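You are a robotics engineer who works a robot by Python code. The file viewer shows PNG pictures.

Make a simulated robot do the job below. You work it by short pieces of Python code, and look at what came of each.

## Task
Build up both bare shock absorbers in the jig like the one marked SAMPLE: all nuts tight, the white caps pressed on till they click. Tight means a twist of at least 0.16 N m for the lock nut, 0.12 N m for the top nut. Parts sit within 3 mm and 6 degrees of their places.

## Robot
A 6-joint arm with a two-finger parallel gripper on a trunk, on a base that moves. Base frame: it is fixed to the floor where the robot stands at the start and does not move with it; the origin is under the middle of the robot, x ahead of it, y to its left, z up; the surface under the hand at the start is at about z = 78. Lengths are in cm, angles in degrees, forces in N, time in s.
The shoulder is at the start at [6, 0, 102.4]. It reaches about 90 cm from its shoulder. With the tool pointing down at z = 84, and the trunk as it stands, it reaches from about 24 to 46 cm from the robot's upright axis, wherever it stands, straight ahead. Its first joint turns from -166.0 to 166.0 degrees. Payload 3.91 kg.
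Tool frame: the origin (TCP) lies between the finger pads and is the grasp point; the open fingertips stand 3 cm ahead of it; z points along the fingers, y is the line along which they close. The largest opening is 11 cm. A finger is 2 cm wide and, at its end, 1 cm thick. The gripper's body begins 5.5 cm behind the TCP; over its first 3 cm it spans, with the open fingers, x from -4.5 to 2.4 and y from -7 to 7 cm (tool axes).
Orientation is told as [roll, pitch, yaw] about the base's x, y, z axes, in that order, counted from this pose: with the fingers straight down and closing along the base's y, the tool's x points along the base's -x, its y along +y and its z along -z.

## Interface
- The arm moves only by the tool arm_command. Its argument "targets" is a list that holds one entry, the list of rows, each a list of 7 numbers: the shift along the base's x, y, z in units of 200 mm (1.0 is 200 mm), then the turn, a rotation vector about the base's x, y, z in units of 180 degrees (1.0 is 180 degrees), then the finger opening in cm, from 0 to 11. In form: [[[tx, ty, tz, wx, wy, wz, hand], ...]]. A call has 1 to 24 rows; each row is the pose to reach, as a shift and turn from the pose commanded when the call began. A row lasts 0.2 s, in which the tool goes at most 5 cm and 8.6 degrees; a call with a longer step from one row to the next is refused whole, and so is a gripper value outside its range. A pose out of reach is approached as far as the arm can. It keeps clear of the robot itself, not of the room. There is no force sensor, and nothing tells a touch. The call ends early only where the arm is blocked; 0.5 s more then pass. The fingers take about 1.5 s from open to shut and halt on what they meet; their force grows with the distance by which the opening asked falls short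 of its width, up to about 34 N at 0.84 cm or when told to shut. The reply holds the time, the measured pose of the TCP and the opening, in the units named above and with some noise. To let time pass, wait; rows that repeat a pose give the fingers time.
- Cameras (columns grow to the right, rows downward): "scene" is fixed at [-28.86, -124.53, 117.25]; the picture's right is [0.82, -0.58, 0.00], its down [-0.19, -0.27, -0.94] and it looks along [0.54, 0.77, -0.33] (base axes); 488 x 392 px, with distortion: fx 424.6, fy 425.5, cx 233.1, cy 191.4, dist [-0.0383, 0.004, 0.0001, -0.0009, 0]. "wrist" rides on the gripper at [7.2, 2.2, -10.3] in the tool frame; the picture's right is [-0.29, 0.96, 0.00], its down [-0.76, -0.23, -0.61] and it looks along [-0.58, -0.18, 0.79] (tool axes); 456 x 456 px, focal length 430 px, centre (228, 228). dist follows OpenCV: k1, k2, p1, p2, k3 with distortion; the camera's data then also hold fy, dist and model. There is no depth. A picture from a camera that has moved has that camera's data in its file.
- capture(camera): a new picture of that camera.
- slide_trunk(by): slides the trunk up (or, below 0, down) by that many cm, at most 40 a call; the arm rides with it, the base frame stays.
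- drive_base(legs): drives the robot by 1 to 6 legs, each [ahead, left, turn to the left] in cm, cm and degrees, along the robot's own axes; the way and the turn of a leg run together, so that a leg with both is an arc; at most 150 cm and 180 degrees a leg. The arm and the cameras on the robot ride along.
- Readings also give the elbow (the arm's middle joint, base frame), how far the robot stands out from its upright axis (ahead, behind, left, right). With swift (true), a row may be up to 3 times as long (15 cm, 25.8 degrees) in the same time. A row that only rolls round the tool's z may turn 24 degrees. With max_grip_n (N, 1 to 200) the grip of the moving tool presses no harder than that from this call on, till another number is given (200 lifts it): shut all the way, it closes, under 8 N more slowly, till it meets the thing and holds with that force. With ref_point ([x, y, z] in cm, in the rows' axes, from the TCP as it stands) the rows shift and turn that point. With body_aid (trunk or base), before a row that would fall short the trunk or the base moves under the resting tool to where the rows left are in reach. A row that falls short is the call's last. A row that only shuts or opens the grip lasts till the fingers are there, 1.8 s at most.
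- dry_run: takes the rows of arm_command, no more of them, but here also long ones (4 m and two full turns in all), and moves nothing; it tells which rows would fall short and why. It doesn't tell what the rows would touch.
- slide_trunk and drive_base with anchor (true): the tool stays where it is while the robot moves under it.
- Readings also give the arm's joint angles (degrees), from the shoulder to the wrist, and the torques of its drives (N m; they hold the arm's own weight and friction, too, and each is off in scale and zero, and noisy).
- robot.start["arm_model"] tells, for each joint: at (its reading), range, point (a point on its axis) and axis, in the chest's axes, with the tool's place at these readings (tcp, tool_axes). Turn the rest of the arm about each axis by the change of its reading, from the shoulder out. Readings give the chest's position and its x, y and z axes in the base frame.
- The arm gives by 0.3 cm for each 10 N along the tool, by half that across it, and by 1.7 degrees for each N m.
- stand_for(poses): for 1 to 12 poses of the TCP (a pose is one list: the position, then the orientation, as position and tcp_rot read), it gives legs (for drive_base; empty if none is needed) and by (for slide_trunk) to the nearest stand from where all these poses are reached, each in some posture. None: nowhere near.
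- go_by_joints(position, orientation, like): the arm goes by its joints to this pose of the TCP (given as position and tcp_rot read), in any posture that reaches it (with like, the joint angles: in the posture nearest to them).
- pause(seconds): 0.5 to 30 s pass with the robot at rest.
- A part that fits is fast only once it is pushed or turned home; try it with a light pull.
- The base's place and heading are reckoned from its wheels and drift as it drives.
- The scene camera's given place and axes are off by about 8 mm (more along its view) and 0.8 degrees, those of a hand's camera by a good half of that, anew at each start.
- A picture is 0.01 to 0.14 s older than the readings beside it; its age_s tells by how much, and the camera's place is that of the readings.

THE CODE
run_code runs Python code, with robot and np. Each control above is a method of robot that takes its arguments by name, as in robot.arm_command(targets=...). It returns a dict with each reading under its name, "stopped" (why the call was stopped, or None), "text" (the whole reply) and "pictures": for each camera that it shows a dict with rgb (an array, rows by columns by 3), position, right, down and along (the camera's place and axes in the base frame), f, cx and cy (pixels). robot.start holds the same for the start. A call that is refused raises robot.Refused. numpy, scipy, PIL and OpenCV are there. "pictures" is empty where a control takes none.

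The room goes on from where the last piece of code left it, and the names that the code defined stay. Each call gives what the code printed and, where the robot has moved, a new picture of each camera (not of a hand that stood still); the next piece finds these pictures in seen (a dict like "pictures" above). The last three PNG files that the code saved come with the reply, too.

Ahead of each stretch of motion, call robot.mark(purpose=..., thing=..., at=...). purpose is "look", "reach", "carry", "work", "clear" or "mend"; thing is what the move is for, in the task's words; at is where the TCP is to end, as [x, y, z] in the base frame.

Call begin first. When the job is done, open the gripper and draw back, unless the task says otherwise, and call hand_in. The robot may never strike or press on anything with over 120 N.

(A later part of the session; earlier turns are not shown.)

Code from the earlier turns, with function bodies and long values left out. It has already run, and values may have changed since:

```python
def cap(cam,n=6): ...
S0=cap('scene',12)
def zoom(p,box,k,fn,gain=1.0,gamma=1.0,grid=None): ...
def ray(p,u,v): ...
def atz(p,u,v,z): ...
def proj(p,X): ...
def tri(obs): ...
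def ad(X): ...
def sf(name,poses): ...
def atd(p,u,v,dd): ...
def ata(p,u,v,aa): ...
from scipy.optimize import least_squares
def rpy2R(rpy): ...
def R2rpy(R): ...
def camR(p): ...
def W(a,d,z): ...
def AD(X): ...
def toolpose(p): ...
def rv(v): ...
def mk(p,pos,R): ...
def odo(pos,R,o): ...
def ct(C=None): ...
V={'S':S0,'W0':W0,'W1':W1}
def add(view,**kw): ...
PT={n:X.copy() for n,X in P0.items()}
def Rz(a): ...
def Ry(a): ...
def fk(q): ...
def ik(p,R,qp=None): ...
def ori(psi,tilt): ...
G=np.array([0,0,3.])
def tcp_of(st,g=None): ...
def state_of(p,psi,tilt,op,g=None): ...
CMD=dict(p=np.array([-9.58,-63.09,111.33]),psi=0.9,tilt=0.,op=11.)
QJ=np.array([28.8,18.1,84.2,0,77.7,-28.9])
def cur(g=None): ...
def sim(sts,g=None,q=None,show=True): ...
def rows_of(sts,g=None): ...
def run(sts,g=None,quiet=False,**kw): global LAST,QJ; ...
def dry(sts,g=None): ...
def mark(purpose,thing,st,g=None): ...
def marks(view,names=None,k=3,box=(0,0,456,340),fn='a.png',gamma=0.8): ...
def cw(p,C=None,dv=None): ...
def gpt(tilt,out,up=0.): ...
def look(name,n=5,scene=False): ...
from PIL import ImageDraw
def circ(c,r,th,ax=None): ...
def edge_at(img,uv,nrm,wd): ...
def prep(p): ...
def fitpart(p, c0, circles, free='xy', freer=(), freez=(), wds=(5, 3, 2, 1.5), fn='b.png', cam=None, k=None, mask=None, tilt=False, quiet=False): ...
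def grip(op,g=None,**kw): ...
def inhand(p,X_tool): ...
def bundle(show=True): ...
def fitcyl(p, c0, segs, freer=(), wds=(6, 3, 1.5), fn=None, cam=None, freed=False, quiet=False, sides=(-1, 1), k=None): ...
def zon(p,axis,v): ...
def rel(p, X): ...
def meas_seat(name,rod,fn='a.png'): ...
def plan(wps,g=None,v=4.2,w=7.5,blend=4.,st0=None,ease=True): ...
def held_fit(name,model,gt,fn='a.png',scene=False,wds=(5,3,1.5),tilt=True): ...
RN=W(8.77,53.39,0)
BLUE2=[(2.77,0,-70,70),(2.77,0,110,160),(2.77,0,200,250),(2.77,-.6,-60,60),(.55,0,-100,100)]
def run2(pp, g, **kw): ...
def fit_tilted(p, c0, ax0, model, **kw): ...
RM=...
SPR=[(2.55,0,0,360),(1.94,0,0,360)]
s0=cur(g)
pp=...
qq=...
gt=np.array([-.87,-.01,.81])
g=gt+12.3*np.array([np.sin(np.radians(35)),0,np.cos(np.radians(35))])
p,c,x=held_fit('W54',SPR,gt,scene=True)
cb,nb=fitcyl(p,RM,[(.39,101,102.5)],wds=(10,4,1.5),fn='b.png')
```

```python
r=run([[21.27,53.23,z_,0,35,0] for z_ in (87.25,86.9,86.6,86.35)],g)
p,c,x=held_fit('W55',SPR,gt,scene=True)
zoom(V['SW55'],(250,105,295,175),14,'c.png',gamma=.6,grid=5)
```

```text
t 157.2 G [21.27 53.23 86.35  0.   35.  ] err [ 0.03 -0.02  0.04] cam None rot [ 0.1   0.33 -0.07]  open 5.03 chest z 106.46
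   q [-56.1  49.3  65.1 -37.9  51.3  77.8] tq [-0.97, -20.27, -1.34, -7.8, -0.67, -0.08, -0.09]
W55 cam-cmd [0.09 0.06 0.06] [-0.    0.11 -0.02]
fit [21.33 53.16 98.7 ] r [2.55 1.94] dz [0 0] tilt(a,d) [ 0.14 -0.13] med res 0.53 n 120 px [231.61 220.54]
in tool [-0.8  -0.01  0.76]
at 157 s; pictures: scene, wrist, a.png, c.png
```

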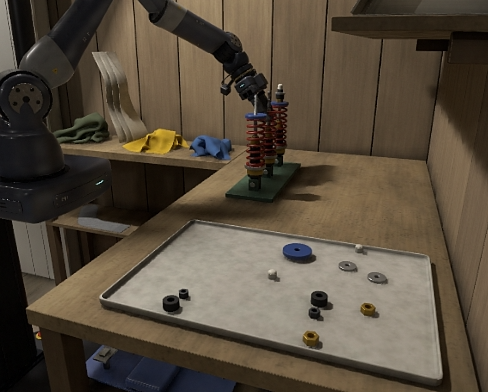

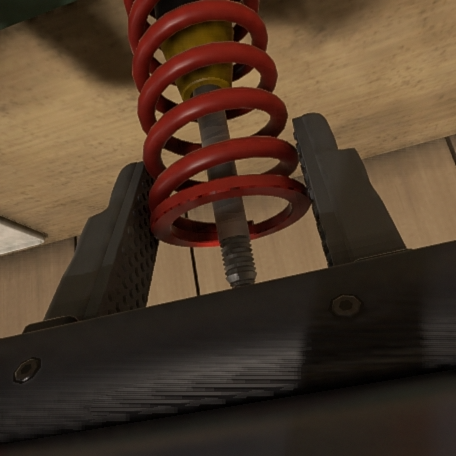

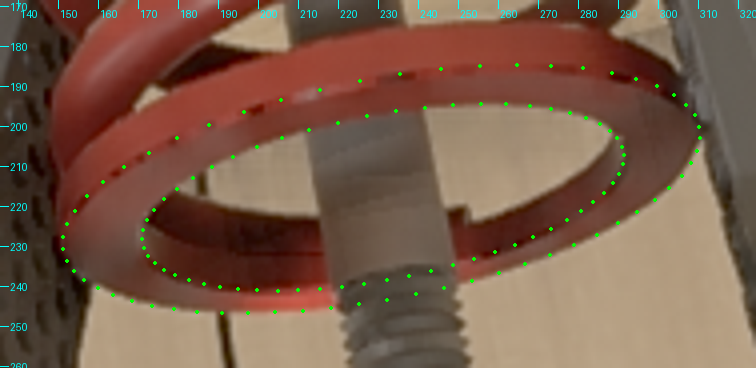

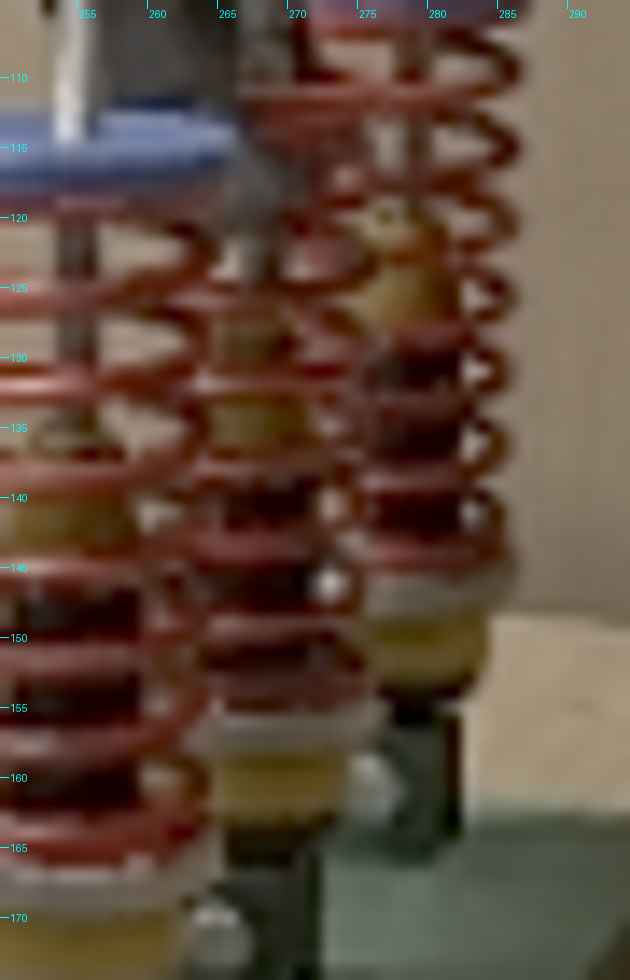

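```python
mark('clear','spring',[21.3,46,101,0,35,6.8])
r=grip(6.8,g,quiet=True)
g=G.copy(); s0=cur(g); a,d,z=AD(PT['blue2']); print(s0)
mark('reach','blue top plate for the second shock absorber',[a,d,78.7,0,0,6.8],g)
pp=plan([[21.3,46,100,0,35,6.8],[-2,46.5,99,0,22,6.8],[a,d,89,0,0,6.8],[a,d,81.8,0,0,6.8]],g,blend=[2.5,5,4]); q=sim(pp,g)
r=run(pp,g)
p=look('W56',scene=True)
BLUE=[(.55,0,0,360),(2.77,0,0,360),(2.77,-.6,-60,60)]
c,rs,zs,px=fitpart(p,PT['blue2'],BLUE,fn='a.png',wds=(6,3,1.5)); print(rel(p,c))
zoom(V['SW56'],(235,75,300,195),10,'b.png',gamma=.7,grid=10)
```

```text
[21.28 53.77 96.36  0.   35.    6.8 ]
21 rows; q end [-1. 69. 46.  0. 65.  2.] min [-62.  21.  46. -39.  41.   2.] max [ -1.  69. 102.   0.  69.  83.] min|J6| 41.0 reach 62.1 step 10.0
t 162.4 G [-22.73  72.35  81.8    0.     0.  ] err [-0.16  0.04 -0.02] cam None rot [-0.  -0.2  0. ]  open 6.81 chest z 106.37
   q [-1.2 68.8 46.3 -0.2 64.8  2.1] tq [-0.49, -23.59, -1.35, -6.95, 0.12, 0.06, -0.19]
W56 cam-cmd [-0.05  0.02 -0.03] [-0.13 -0.2   0.09]
fit [-22.65  72.22  79.56] r [0.55 2.77 2.77] dz [ 0.   0.  -0.6] tilt(a,d)  med res 0.18 n 140 px [228.6  131.93]
[-22.52  72.19  79.59]
at 162 s; pictures: scene, wrist, a.png, b.png
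```

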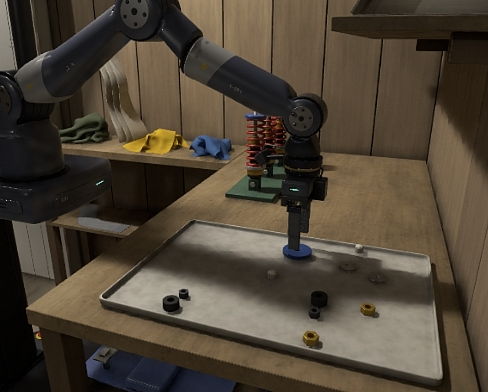

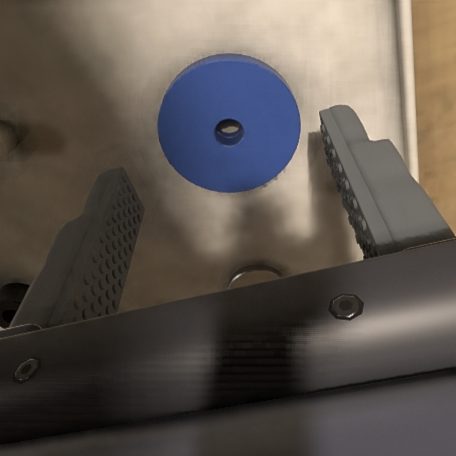

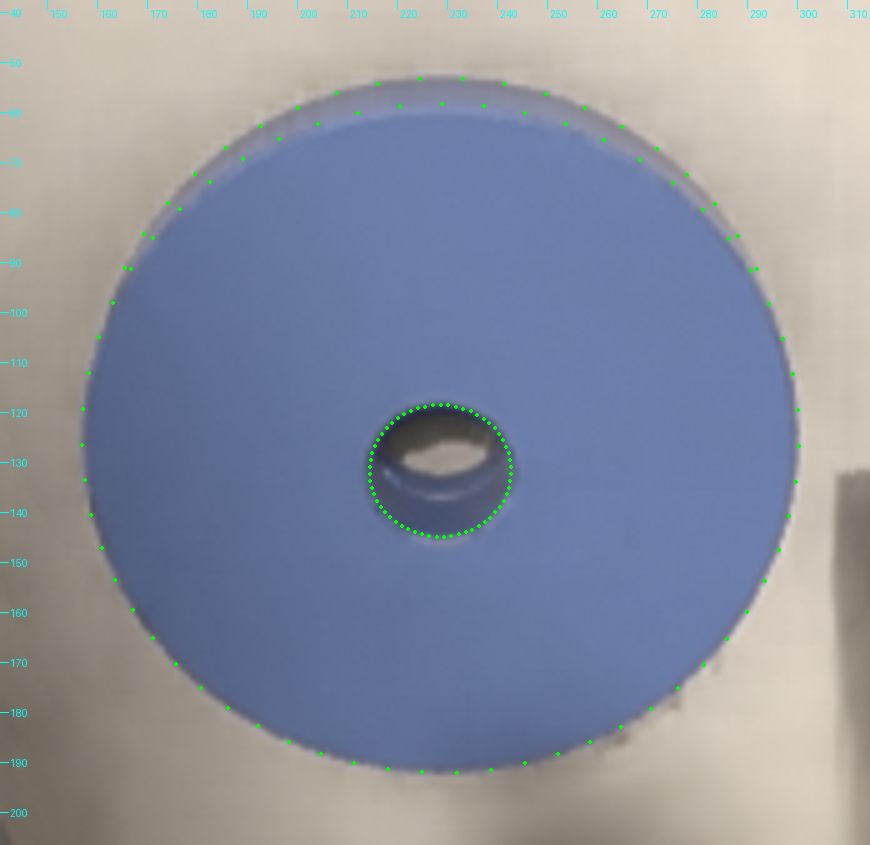

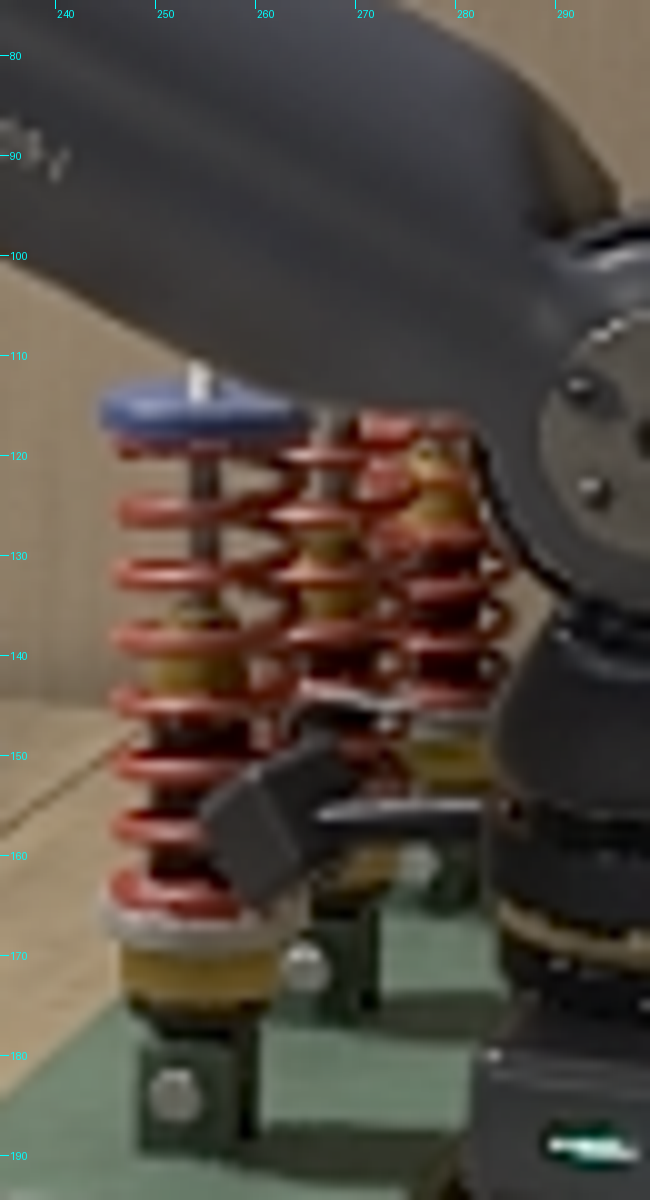

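```python
r=run(plan([[-22.57,72.2,78.72,0,0,6.8]],g,v=2),g)
r=grip(0,g,max_grip_n=22)
BLUE=[(.55,0,0,360),(2.77,0,-70,70),(2.77,0,110,250),(2.77,-.6,-60,60)]
p,c,x=held_fit('W57',BLUE,np.array([0,0,2.15]),tilt=False)
if abs(r['opening']-5.37)<.2:
    g=x.copy(); s0=cur(g)
    mark('carry','blue top plate onto the second shock absorber',[21.3,53.2,99.5,15,0,0],g)
    pp=plan([[s0[0],s0[1],86,0,0,0],[-3,56,108.6,8,0,0],[21.3,53.2,108.6,15,0,0],[21.3,53.2,106.4,15,0,0]],g,blend=[3,4,1.1]); q=sim(pp,g); dry(pp,g)
    r=run(pp,g)
    p,c,x=held_fit('W58',BLUE,g,scene=True)
    zoom(V['SW58'],(245,65,295,115),18,'c.png',gamma=.7,grid=5)
    cs_,_,_,_=fitpart(p,[RM[0],RM[1],98.65],[(2.55,0,-70,70),(1.94,0,-70,70)],fn='b.png',wds=(6,3,1.5))
    cb,nb=fitcyl(p,RM,[(.49,95.3,97.3)],wds=(6,3,1.5)); print('rod-plate across',(cb-c)@nb)
```

```text
t 163.7 G [-22.57  72.2   78.72   0.     0.  ] err [-0.04 -0.12  0.07] cam None rot [-0.  -0.2  0. ]  open 6.81 chest z 106.37
   q [-1.3 71.4 46.7 -0.2 61.8  2.3] tq [-0.88, -23.1, -1.18, -7.06, 0.09, 0.17, -0.13]
t 164.6 G [-22.57  72.2   78.72   0.     0.  ] err [0.06 0.04 0.23] cam None rot [ 0.1 -0.3  0. ]  open 5.39 chest z 106.37
   q [-1.4 71.5 46.3 -0.3 62.3  2.4] tq [-0.91, -21.19, -1.43, -6.61, 0.1, 0.19, -0.21]
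W57 cam-cmd [ 0.12 -0.09  0.01] [ 0.12 -0.38  0.15]
fit [-22.48  72.27  79.57] r [0.55 2.77 2.77 2.77] dz [ 0.   0.   0.  -0.6] tilt(a,d)  med res 0.27 n 126 px [225.86 177.84]
in tool [-0.1   0.02  2.27]
19 rows; q end [-46.  58.  26.  -0.  96.  32.] min [-46.  35.  23.  -0.  63.   2.] max [-1. 70. 65.  0. 99. 32.] min|J6| 63.0 reach 67.4 step 8.0
dry: every row is in reach
t 168.9 G [ 21.3  53.2 106.4  15.    0. ] err [-0.16  0.01 -0.08] cam None rot [ 0.07 -0.12  0.  ]  open 5.38 chest z 106.45
   q [-46.2  57.4  26.4   0.1  96.3  32.1] tq [-0.42, -22.5, -1.36, -8.19, 0.1, 0.04, -0.19]
W58 cam-cmd [ 0.01 -0.14 -0.26] [ 0.15 -0.18  0.12]
fit [ 21.22  53.11 106.28] r [0.55 2.77 2.77 2.77] dz [ 0.   0.   0.  -0.6] tilt(a,d) [-0.21  0.26] med res 0.21 n 126 px [225.81 178.09]
in tool [-0.08  0.02  2.22]
fit [21.41 53.03 98.65] r [2.55 1.94] dz [0 0] tilt(a,d)  med res 0.23 n 46 px [230.21  94.07]
cyl [21.4  53.23] normal [1.   0.03] shift [0.08 0.  ] r [] res 0.61
rod-plate across 0.17963075160265038
at 169 s; pictures: scene, wrist, a.png, c.png, b.png
```

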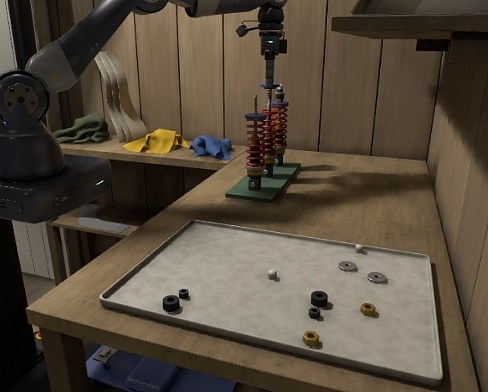

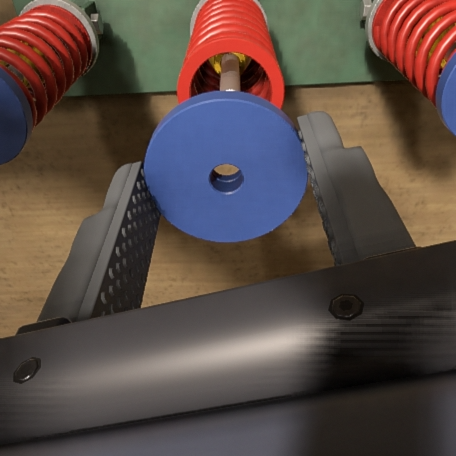

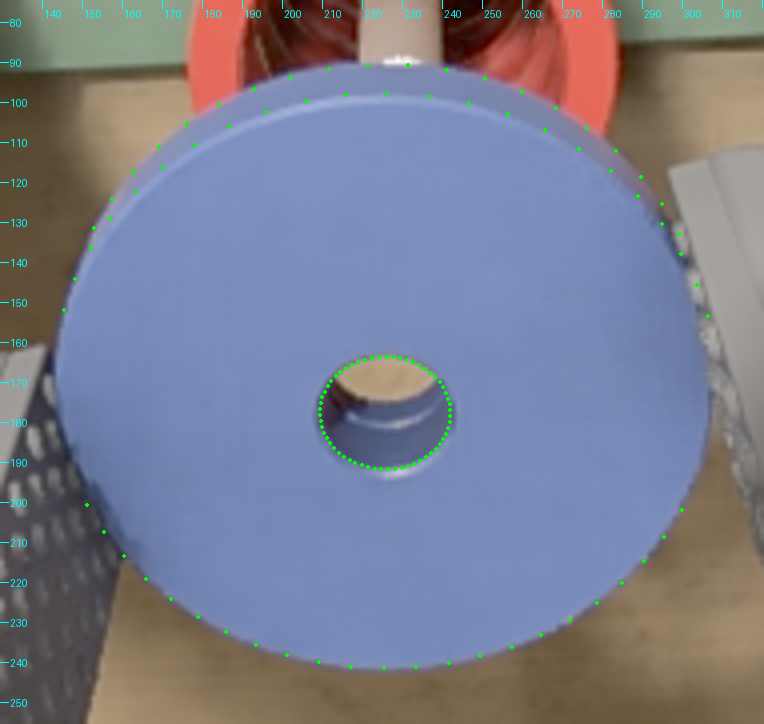

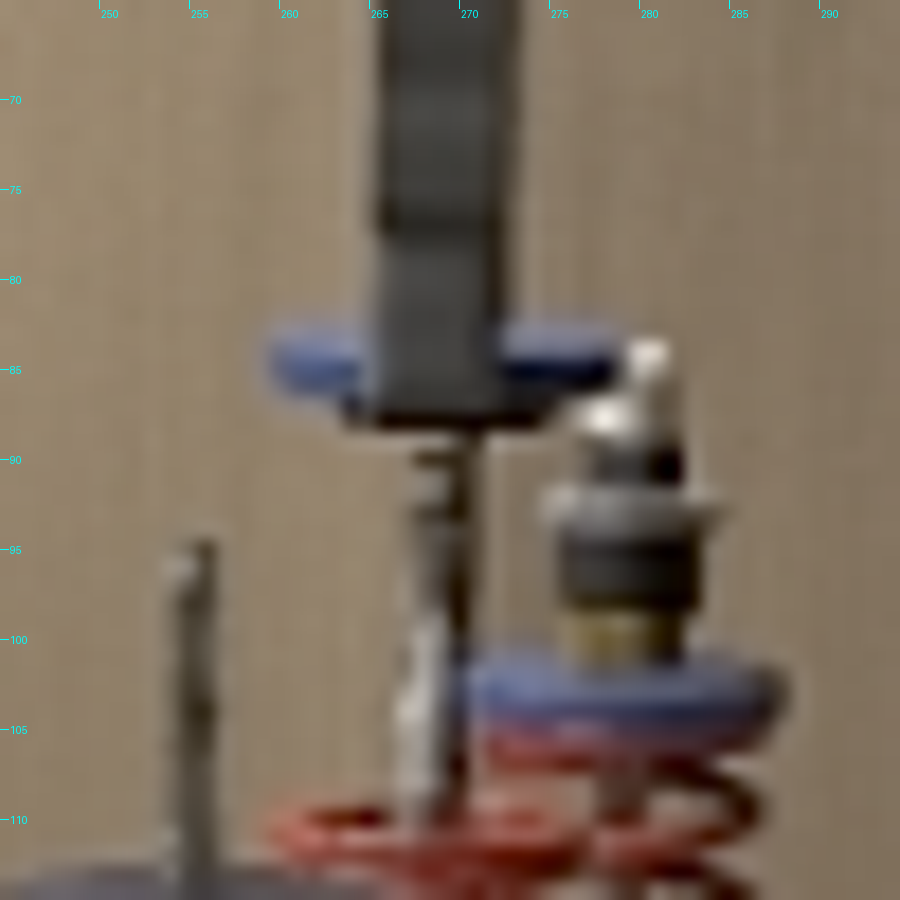

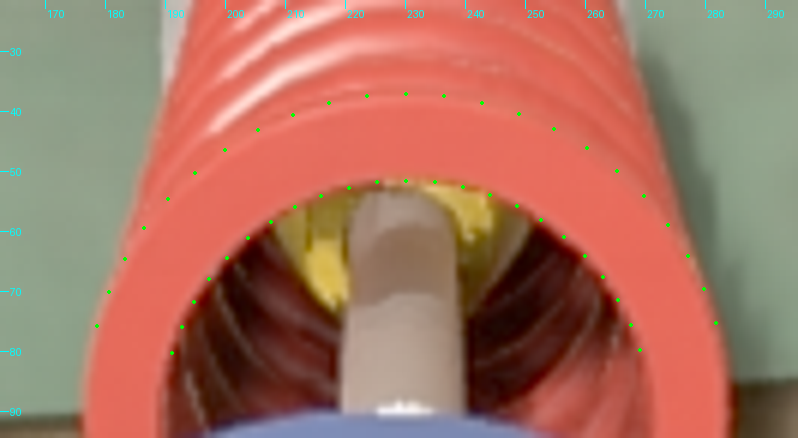

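```python
r=run([[21.42,53.07,z_,15,0,0] for z_ in (106.2,105.8,105.1,104.3)],g)
p,c,x=held_fit('W59',BLUE2,g)
ctip,_,_,_=fitpart(p,[RM[0],RM[1],104.42],[(.3,0,0,360)],fn='b.png',wds=(6,3,1.5)); print('tip-plate',AD(ctip-c))
```

```text
t 170.0 G [ 21.42  53.07 104.3   15.     0.  ] err [-0.22 -0.04 -0.06] cam None rot [ 0.17 -0.15 -0.1 ]  open 5.38 chest z 106.45
   q [-46.4  57.4  29.8   0.1  93.   32.3] tq [-0.21, -22.62, -1.47, -8.4, 0.03, 0.12, -0.24]
W59 cam-cmd [-0.21 -0.02 -0.01] [ 0.12 -0.09  0.06]
fit [ 21.19  53.01 104.32] r [2.77 2.77 2.77 2.77 0.55] dz [ 0.   0.   0.  -0.6  0. ] tilt(a,d) [-0.27  0.61] med res 0.29 n 92 px [225.63 178.19]
in tool [-0.08  0.02  2.21]
fit [ 21.25  53.07 104.42] r [0.3] dz [0] tilt(a,d)  med res 0.15 n 60 px [227.55 181.26]
tip-plate [0.06 0.06 0.1 ]
at 170 s; pictures: scene, wrist, a.png, b.png
```

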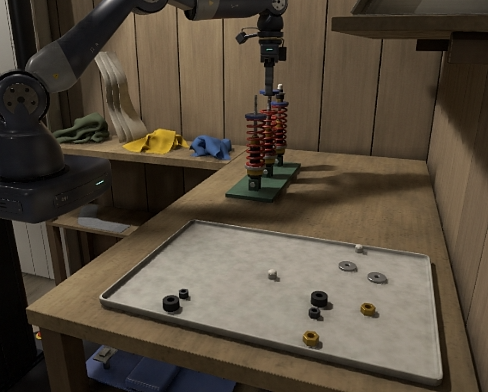

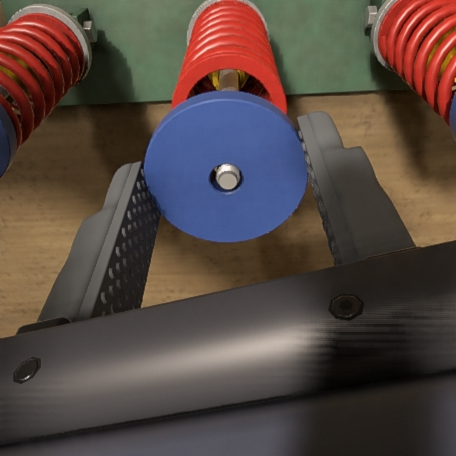

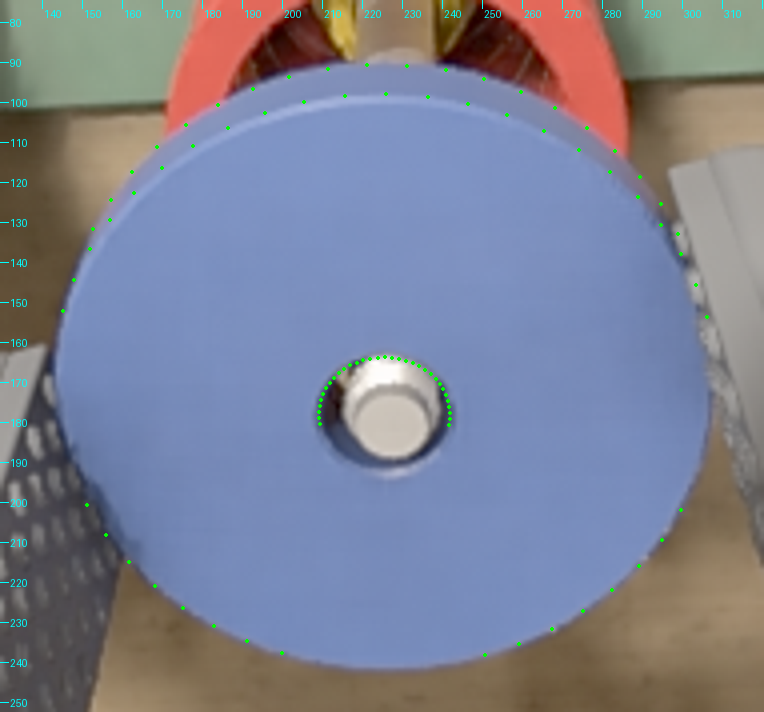

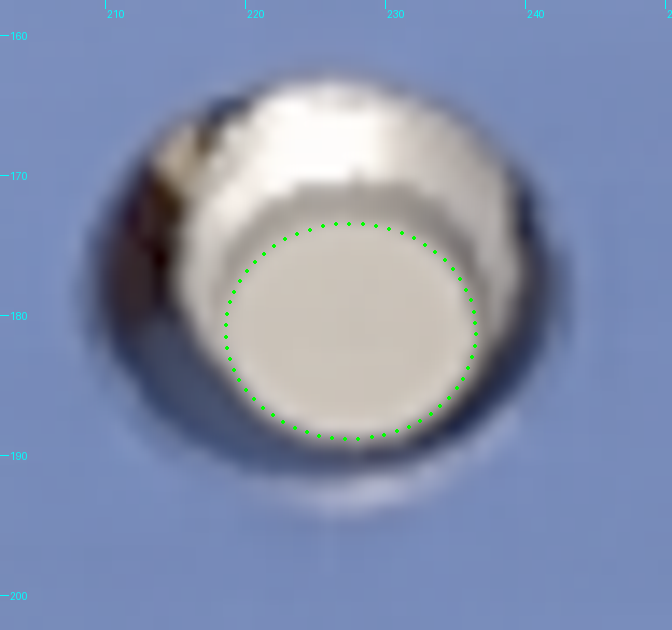

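```python
r=run(plan([[21.42,53.11,99.47,15,0,0]],g,v=1.4),g)
p,c,x=held_fit('W60',BLUE2,g,scene=True,fn=None)
def hexpts(cam,c,af,h,phi,hole,side=True,ax=None):
    # phi: direction (as psi) of a flat's normal pair = closing direction for psi=phi
    out=[];tn=[]; R_=af/np.sqrt(3); ang=np.radians(-55+phi+90)+np.radians(30+60*np.arange(7))
    Vx=np.stack([np.cos(ang),np.sin(ang),0*ang],1)*R_; tt=np.linspace(.15,.85,7)[:,None]; vis=[]
    for i in range(6):
        mid=(Vx[i]+Vx[i+1])/2; f=(cam['position']-c-mid)@mid/np.linalg.norm(mid)>0.3; vis.append(f)
    return Vx,vis
def fithex(p,c0,af,h,hole,phi0=None,free='xy',fn='a.png',freeaf=False,quiet=False,mask=None,useh=True,wds=(4,2,1.5)):
    cam=cw(p); img=prep(p); c0=np.array(c0,float); fi=['xyz'.index(ch) for ch in free]; nf=len(fi); tt=np.linspace(.15,.85,7)[:,None]
    def pts(x,vis,dt=0):
        c=c0.copy(); c[fi]+=x[:nf]; a_=af+(x[nf+1] if freeaf else 0); Vx,_=hexpts(cam,c,a_,h,x[nf]*30,hole); P=[]
        for i in range(6):
            E=c+Vx[i]+(Vx[i+1]-Vx[i])*(tt+dt); P.append(E)
            if vis[i] and useh: P.append(E-[0,0,h])
            if vis[i]!=vis[i-1]: P.append(c+Vx[i]-(tt[1:-1]+dt)*np.array([0,0,h]))
        if hole: P.append(circ(c,hole,np.linspace(0,2*np.pi,20,endpoint=False)+dt))
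        return proj(cam,np.vstack(P))
    best=None
    for ph in ([phi0] if phi0 is not None else np.arange(-30,30,10)):
        x=np.zeros(nf+2); x[nf]=ph/30
        for wd in wds:
            c=c0.copy(); c[fi]+=x[:nf]; _,vis=hexpts(cam,c,af,h,x[nf]*30,hole); uv=pts(x,vis); t=pts(x,vis,.01)-uv; t/=np.linalg.norm(t,axis=1)[:,None]; nr=np.stack([t[:,1],-t[:,0]],1)
            off,sg=edge_at(img,uv,nr,wd); tg=uv+off[:,None]*nr; ok=sg>1.0
            if mask is not None: ok&=mask(uv)
            wt=np.sqrt(np.minimum(sg,12)/12)*ok; xs=x.copy(); xs[:nf]=0; xs[nf+1]=0
            x=least_squares(lambda x:np.r_[wt*((pts(x,vis)-tg)*nr).sum(1),(x-xs)*.3],x,loss='cauchy',f_scale=.5).x
        res=((pts(x,vis)-tg)*nr).sum(1); sc=np.mean(np.minimum(sg,15)*np.exp(-res**2/.8)*ok)
        if best is None or sc>best[0]: best=(sc,x,pts(x,vis),ok)
    sc,x,uv,ok=best; c=c0.copy(); c[fi]+=x[:nf]; phi=(x[nf]*30+30)%60-30
    if not quiet: print('hex',AD(c),'phi',round(phi,1),'af',round(af+(x[nf+1] if freeaf else 0),3),'score',round(sc,1))
    if fn:
        lo=np.maximum(uv.min(0)-12,0).astype(int); hi=np.minimum(uv.max(0)+12,img.shape[1::-1]).astype(int); kk=int(max(3,min(14,800/(hi-lo).max())))
        im=zoom(p,(*lo,*hi),kk,None,gamma=.6,grid=10); d=ImageDraw.Draw(im)
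        for (u,v),o in zip(uv,ok):
            X,Y=(u-lo[0]+.5)*kk,(v-lo[1]+.5)*kk; d.ellipse([X-1.5,Y-1.5,X+1.5,Y+1.5],fill=(0,255,0) if o else (255,0,255))
        im.save(fn)
    return c,phi
fithex(V['W9'],PT['ln2'],1.7,1.0,.5,freeaf=True,fn='a.png'); fithex(V['W37'],PT['ln2'],1.7,1.0,.5,freeaf=True,fn=None); fithex(V['SW60'],PT['ln2'],1.7,1.0,.5,fn=None,wds=(1.5,1))
fithex(V['W37'],PT['ln1'],1.7,1.0,.5,freeaf=True,fn='b.png'); fithex(V['W38'],PT['ln1'],1.7,1.0,.5,freeaf=True,fn=None); fithex(S0,PT['ln1'],1.7,1.0,.5,fn='c.png',wds=(1.5,1))
```

```text
t 171.5 G [21.42 53.11 99.47 15.    0.  ] err [-0.09 -0.15  0.18] cam None rot [ 0.07 -0.12 -0.1 ]  open 5.37 chest z 106.44
   q [-46.4  58.8  35.2   0.   86.1  32.3] tq [-0.13, -19.75, -1.47, -7.54, 0.03, -0.54, -0.19]
W60 cam-cmd [-0.05 -0.13  0.23] [-0.06 -0.07  0.13]
fit [21.34 52.95 99.73] r [2.77 2.77 2.77 2.77 0.55] dz [ 0.   0.   0.  -0.6  0. ] tilt(a,d) [0.79 2.15] med res 0.21 n 92 px [225.75 178.22]
in tool [-0.08  0.02  2.22]
hex [-36.98  86.64  79.28] phi 8.2 af 1.904 score 12.0
hex [-36.99  86.73  79.28] phi 7.9 af 1.893 score 10.9
hex [-36.94  86.67  79.28] phi 2.7 af 1.7 score 10.9
hex [-46.72  79.84  79.28] phi 12.6 af 1.889 score 13.0
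hex [-46.71  79.87  79.28] phi 11.9 af 1.885 score 11.0
hex [-46.75  79.74  79.28] phi 14.8 af 1.7 score 10.5
at 172 s; pictures: scene, wrist, a.png, b.png, c.png
```

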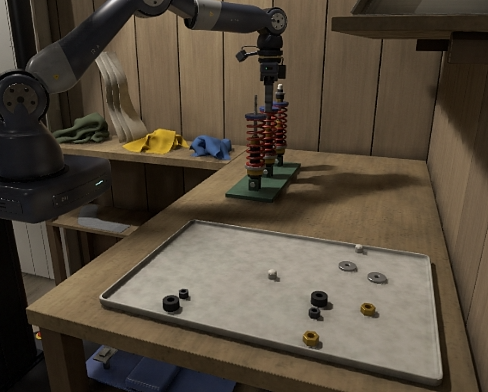

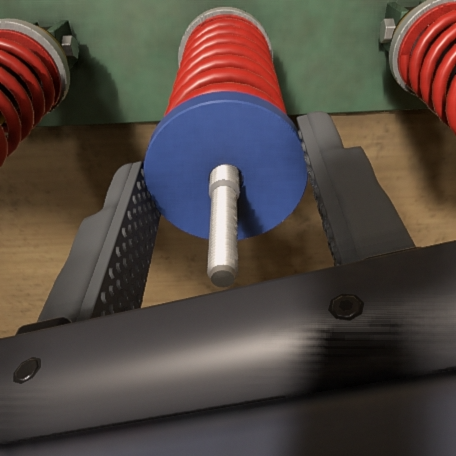

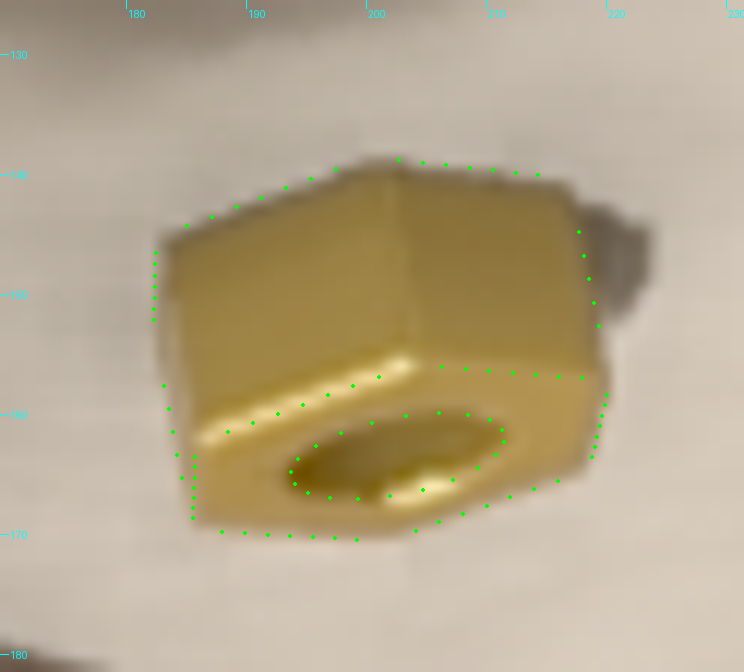

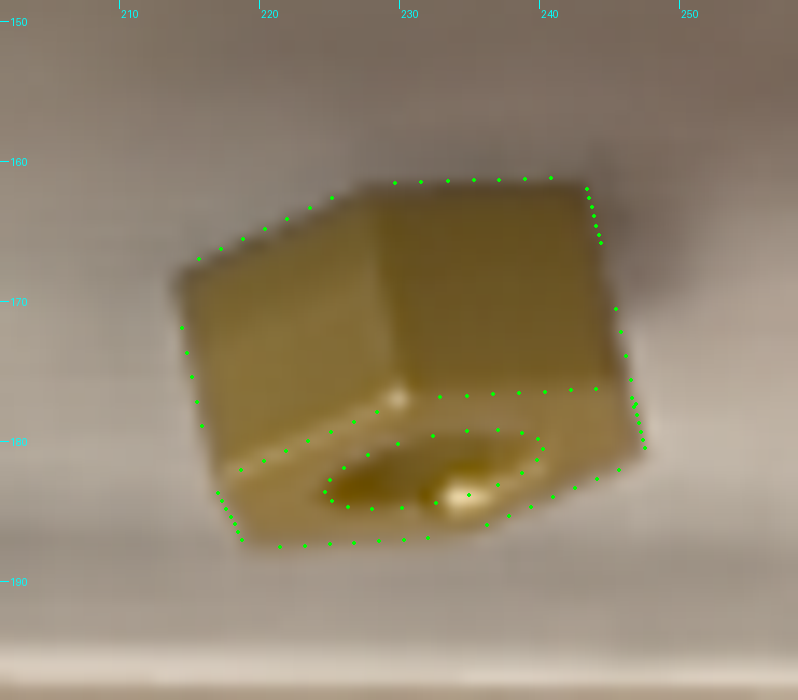

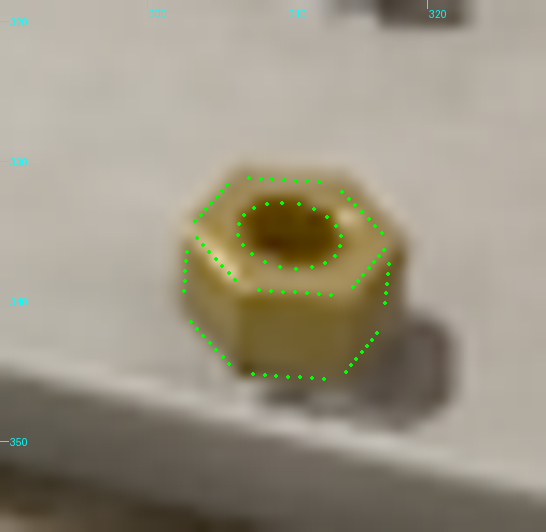

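```python
mark('clear','blue top plate',[21.3,53.1,107,15,0,6.6])
r=grip(6.6,g)
BLUEF=[(2.77,0,-170,170),(2.77,-.6,-60,60),(.55,0,-100,100)]
p,c,x=held_fit('W61',BLUEF,g,scene=True)
ctip,_,_,_=fitpart(p,[RM[0],RM[1],104.42],[(.3,0,0,360)],fn='b.png',wds=(8,4,1.5)); print('tip-plate',AD(ctip-c))
zoom(V['SW61'],(240,80,295,135),16,'c.png',gamma=.7,grid=5)
p30=V['W30']; t_,R_=p30['tool']; ctip,_,_,_=fitpart(p30,[RN[0],RN[1],104.42],[(.3,0,0,360)],fn=None,wds=(8,4,1.5)); print('near: tip-plate',AD(ctip-t_-R_@[-.03,.01,2.14]))
```

```text
t 172.3 G [21.42 53.11 99.47 15.    0.  ] err [ 0.11  0.04 -0.13] cam None rot [ 0.17 -0.15  0.  ]  open 6.56 chest z 106.47
   q [-46.4  59.1  34.9   0.   86.1  32.3] tq [-0.14, -21.44, -1.41, -8.37, 0.13, 0.14, -0.2]
W61 cam-cmd [ 0.07 -0.05 -0.2 ] [ 0.04 -0.16  0.13]
fit [21.38 52.97 99.46] r [2.77 2.77 0.55] dz [ 0.  -0.6  0. ] tilt(a,d) [0.17 0.06] med res 0.19 n 109 px [221.96 176.86]
in tool [ 0.06 -0.07  2.11]
fit [ 21.32  52.97 104.42] r [0.3] dz [0] tilt(a,d)  med res 0.44 n 60 px [217.42 282.25]
tip-plate [-0.06  0.    4.96]
fit [  8.87  53.25 104.42] r [0.3] dz [0] tilt(a,d)  med res 0.22 n 60 px [223.68 282.62]
near: tip-plate [-0.01  0.03  4.89]
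at 172 s; pictures: scene, wrist, a.png, b.png, c.png
```

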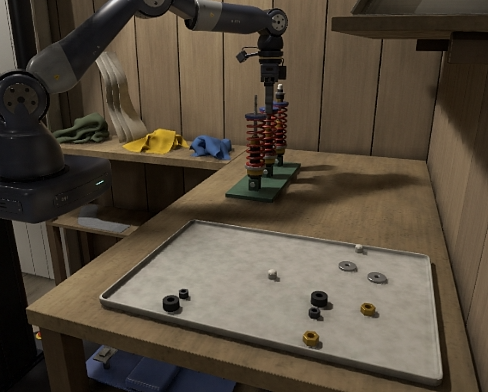

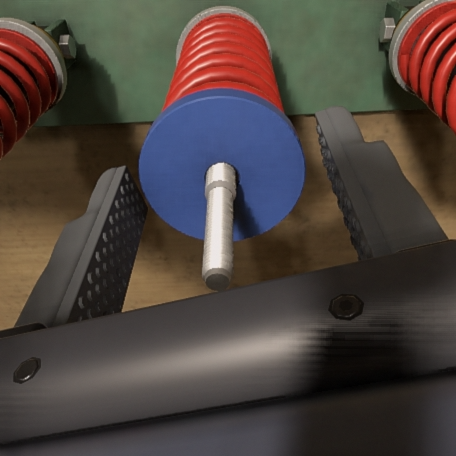

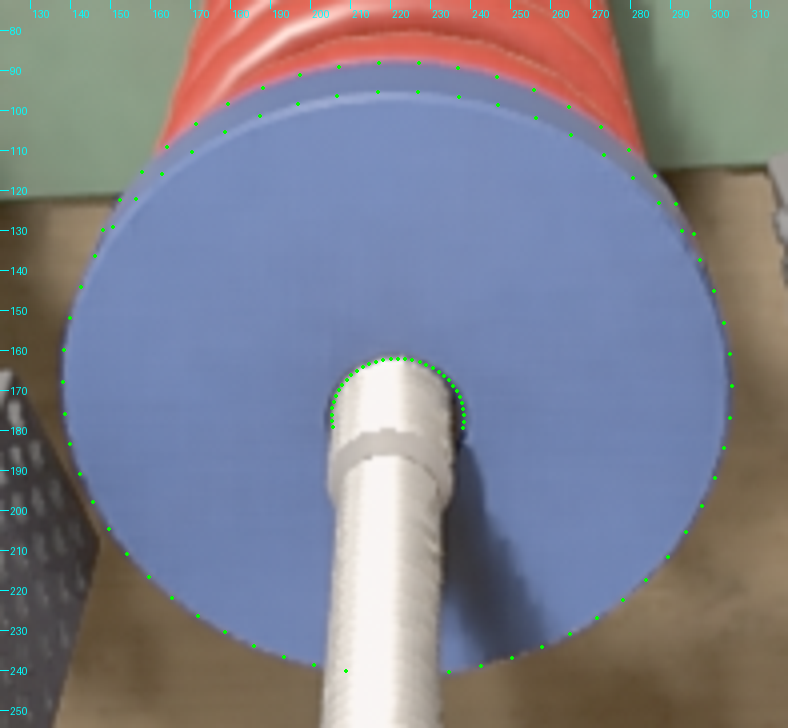

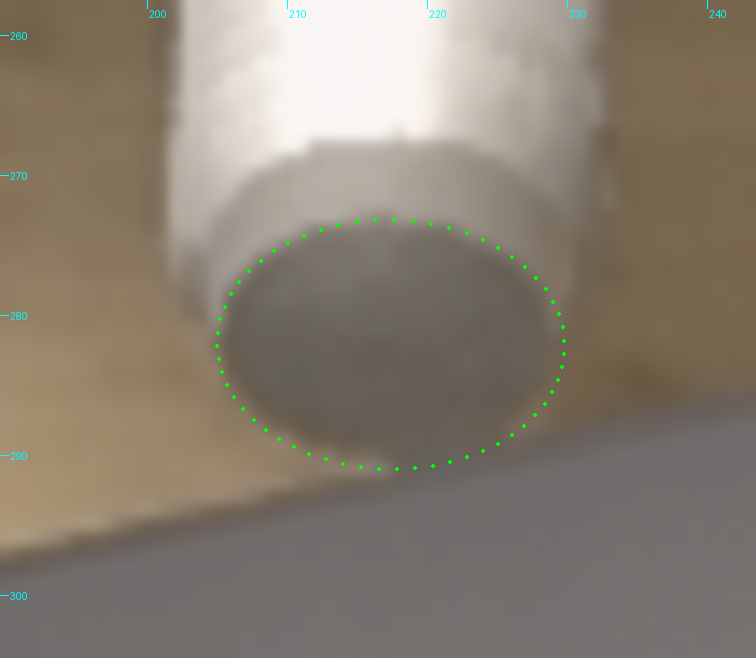

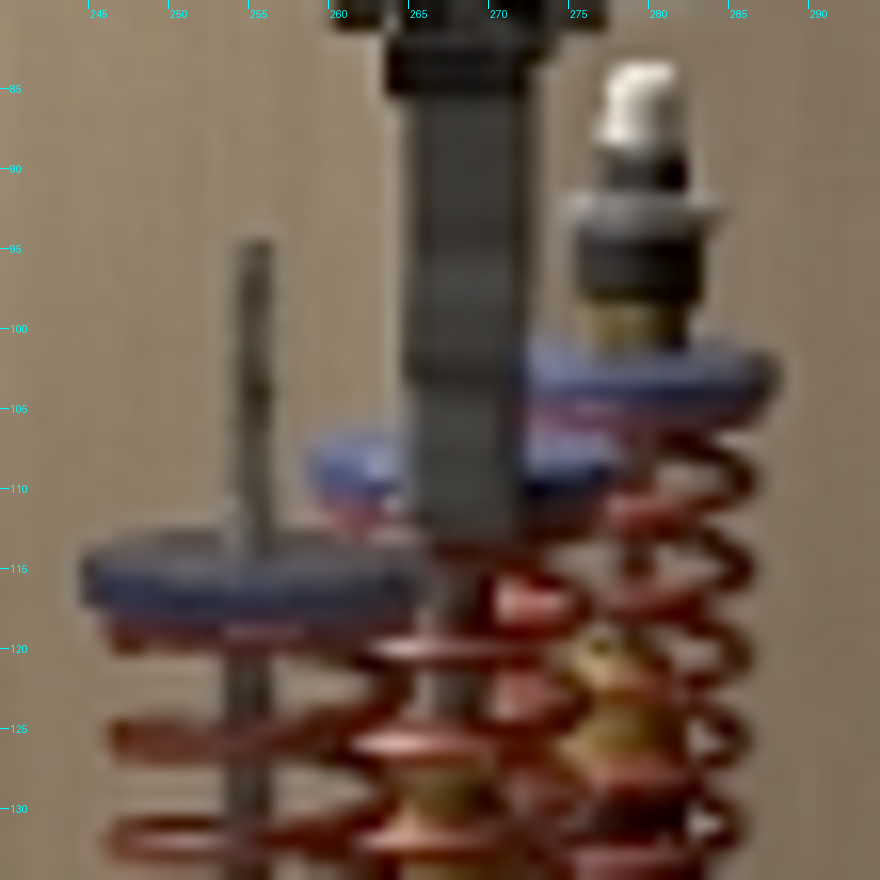

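```python
RNV=W(8.85,53.27,0); RMV=W(21.32,53.05,0)
g=gpt(15,0.8); s0=cur(g); a,d,z=-46.71,79.85,79.28
mark('reach','lock nut for the first shock absorber',[a,d,78.5,-47.7,15,2.7],g)
pp=plan([[s0[0],s0[1],107.3,15,0,6.6],[-3,54,107,0,3,5],[a+2,d-2,88,-47.7,15,2.7],[a,d,81.3,-47.7,15,2.7]],g,blend=[1.6,6,4],v=4.6); q=sim(pp,g); print(pp[:5,:3])
p2=plan([[a,d,78.5,-47.7,15,2.7]],g,st0=pp[-1]); sim(p2,g,q); dry(np.vstack([pp[1:],p2])[-24:],g)
```

```text
23 rows; q end [16. 82. 20. -9. 65. 36.] min [-46.  31.  20.  -9.  60.  27.] max [16. 82. 73.  0. 97. 37.] min|J6| 60.0 reach 67.9 step 13.0
[[ 21.32  52.8  100.34]
 [ 21.32  52.8  103.96]
 [ 19.53  52.89 107.28]
 [ 15.03  53.11 107.22]
 [ 10.53  53.33 107.17]]
1 rows; q end [16. 85. 19. -9. 63. 36.] min [16. 85. 19. -9. 63. 36.] max [16. 85. 19. -9. 63. 36.] min|J6| 63.0 reach 68.0 step 3.0
dry: every row is in reach
at 172 s; pictures: scene, wrist
```

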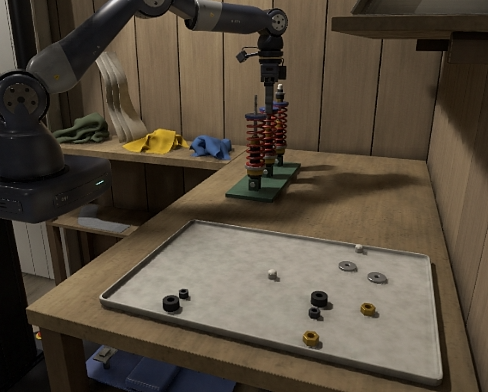

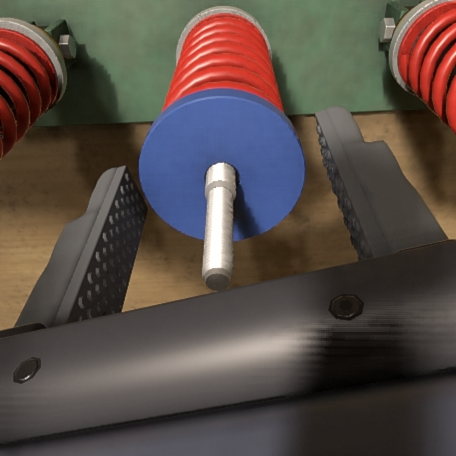

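```python
r=run(pp,g)
p=look('W62')
c,phi=fithex(p,W(-46.71,79.85,79.28),1.9,.97,.5,phi0=12,wds=(8,4,2,1.5)); print(rel(p,c))
c2,phi=fithex(p,c,1.9,.97,.5,phi0=12,free='xyz',fn=None); print(rel(p,c2))
marks('W62',['ln1','tn2','bush2'],fn='b.png')
```

```text
t 178.0 G [-46.71  79.85  81.3  -47.7   15.  ] err [ 0.16 -0.07 -0.01] cam None rot [-0.14 -0.01 -0.27]  open 2.72 chest z 106.42
   q [15.6 81.3 21.9 -9.  64.3 36.3] tq [-0.82, -25.73, -1.51, -7.75, -0.14, -0.21, -0.13]
W62 cam-cmd [ 0.05 -0.13 -0.09] [-0.04 -0.1  -0.2 ]
hex [-46.68  79.73  79.28] phi 12.7 af 1.9 score 11.0
[-46.78  79.83  79.33]
hex [-46.75  79.77  79.18] phi 12.8 af 1.9 score 11.3
[-46.85  79.87  79.22]
at 178 s; pictures: scene, wrist, a.png, b.png
```

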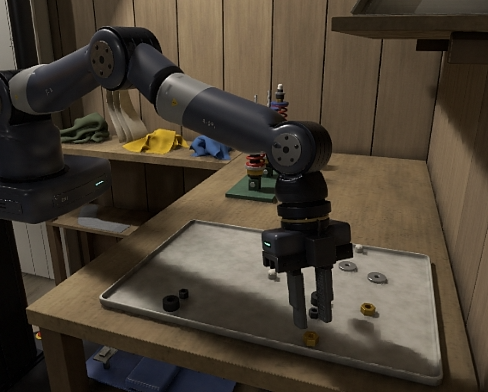

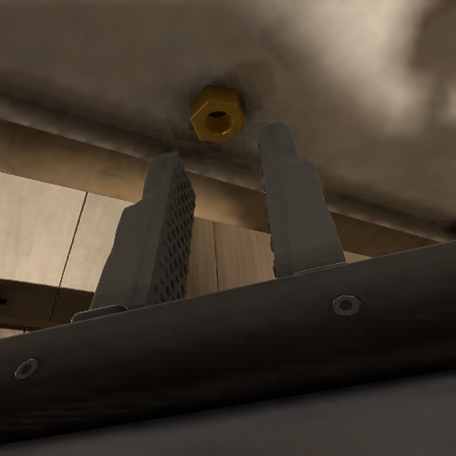

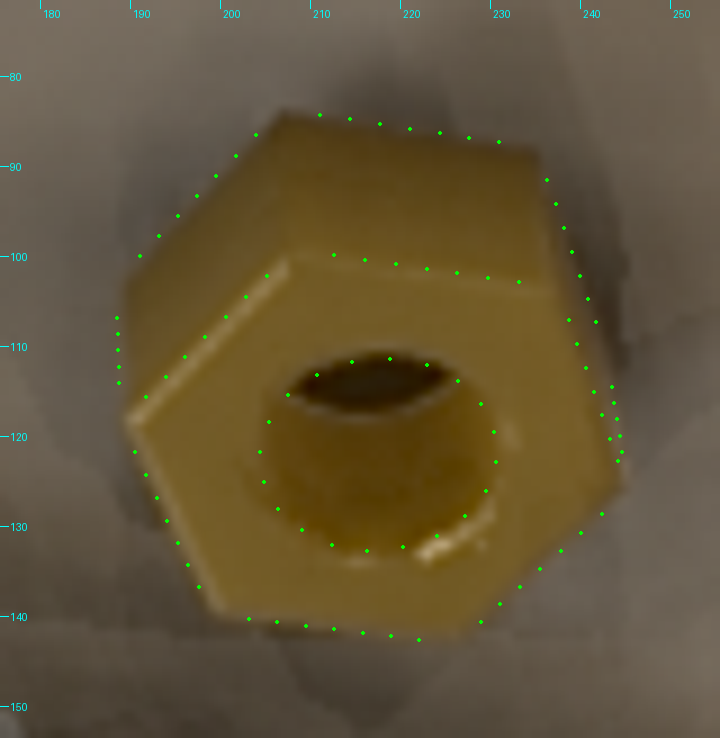

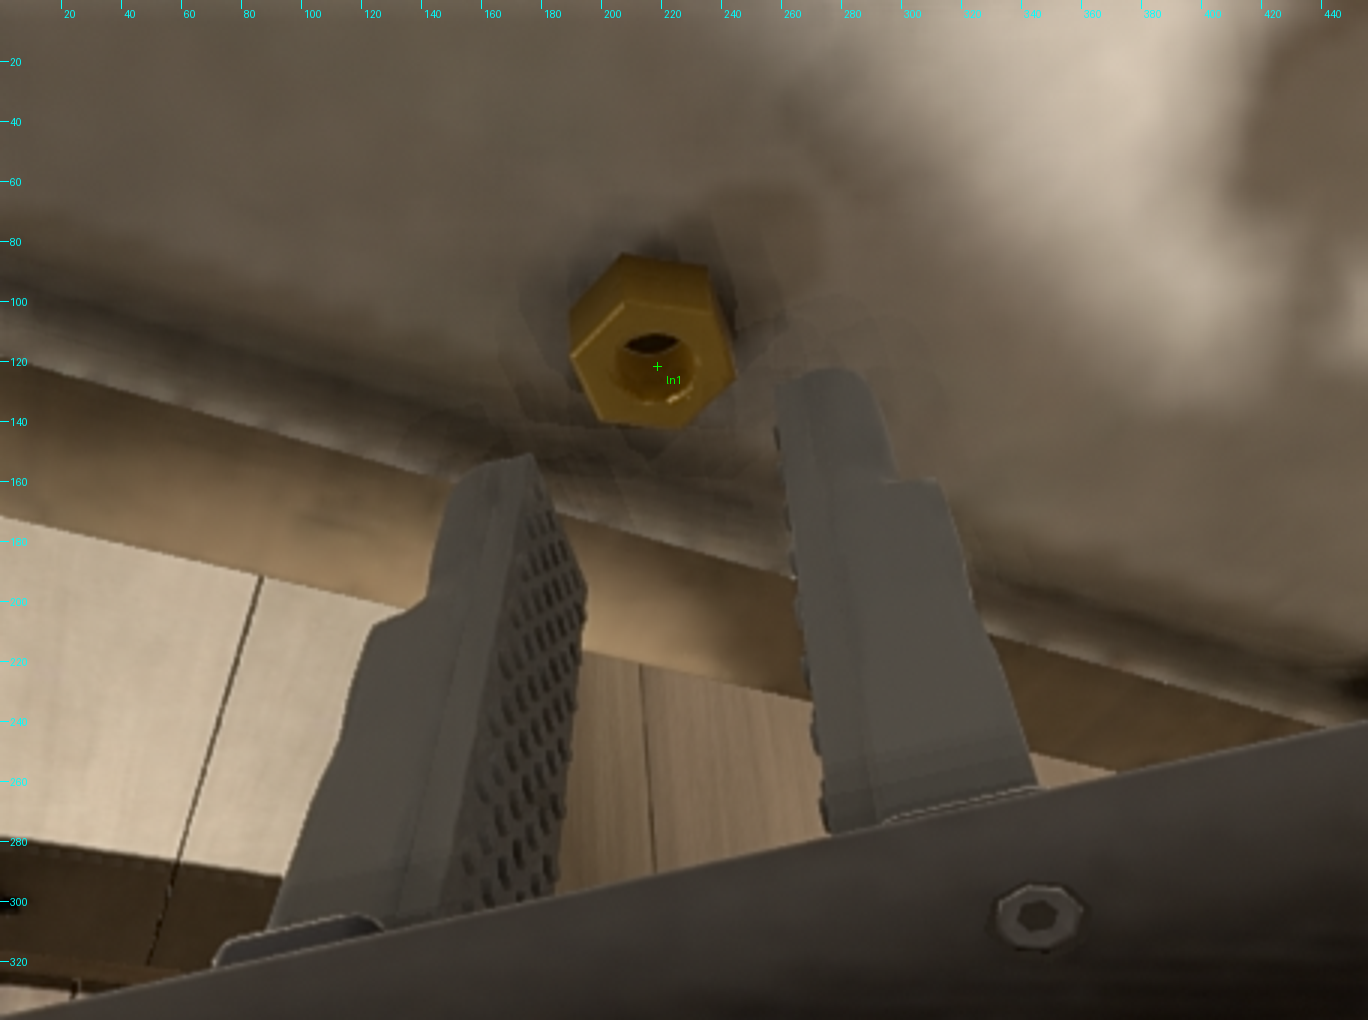

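```python
r=run(plan([[-46.72,79.77,78.52,-47.3,15,2.7]],g,v=1.8),g)
r=grip(0,g,max_grip_n=22)
def held_hex(name,gt,af,h,hole,fn='a.png',scene=False,free='xyz',mask=None):
    p=look(name,scene=scene); t_,R_=p['tool']
    c,phi=fithex(p,t_+R_@gt,af,h,hole,phi0=(CMD['psi']+30)%60-30,free=free,fn=fn,wds=(6,3,2,1.5),mask=mask); x=R_.T@(c-t_); print('in tool',x,'rel phi',round((phi-CMD['psi']+30)%60-30,1)); return p,c,x
p,c,x=held_hex('W63',gpt(15,.9,.8),1.9,.97,.52)
```

```text
t 179.1 G [-46.72  79.77  78.52 -47.3   15.  ] err [-0.   -0.02 -0.14] cam None rot [ 0.   0.  -0.1]  open 2.72 chest z 106.42
   q [15.7 84.1 21.  -9.  62.4 35.9] tq [-1.1, -25.92, -1.52, -7.66, 0.01, -0.2, -0.13]
t 180.1 G [-46.72  79.77  78.52 -47.3   15.  ] err [-0.03 -0.06 -0.12] cam None rot [ 0.14  0.01 -0.13]  open 1.82 chest z 106.42
   q [15.7 84.1 20.9 -9.  62.6 35.8] tq [-1.02, -25.68, -1.47, -7.89, -0.05, -0.17, -0.12]
W63 cam-cmd [ 0.04 -0.09 -0.14] [ 0.17 -0.06 -0.18]
hex [-46.74  79.65  79.19] phi 14.0 af 1.9 score 8.0
in tool [ 0.03 -0.04  2.43] rel phi 1.3
at 180 s; pictures: scene, wrist, a.png
```

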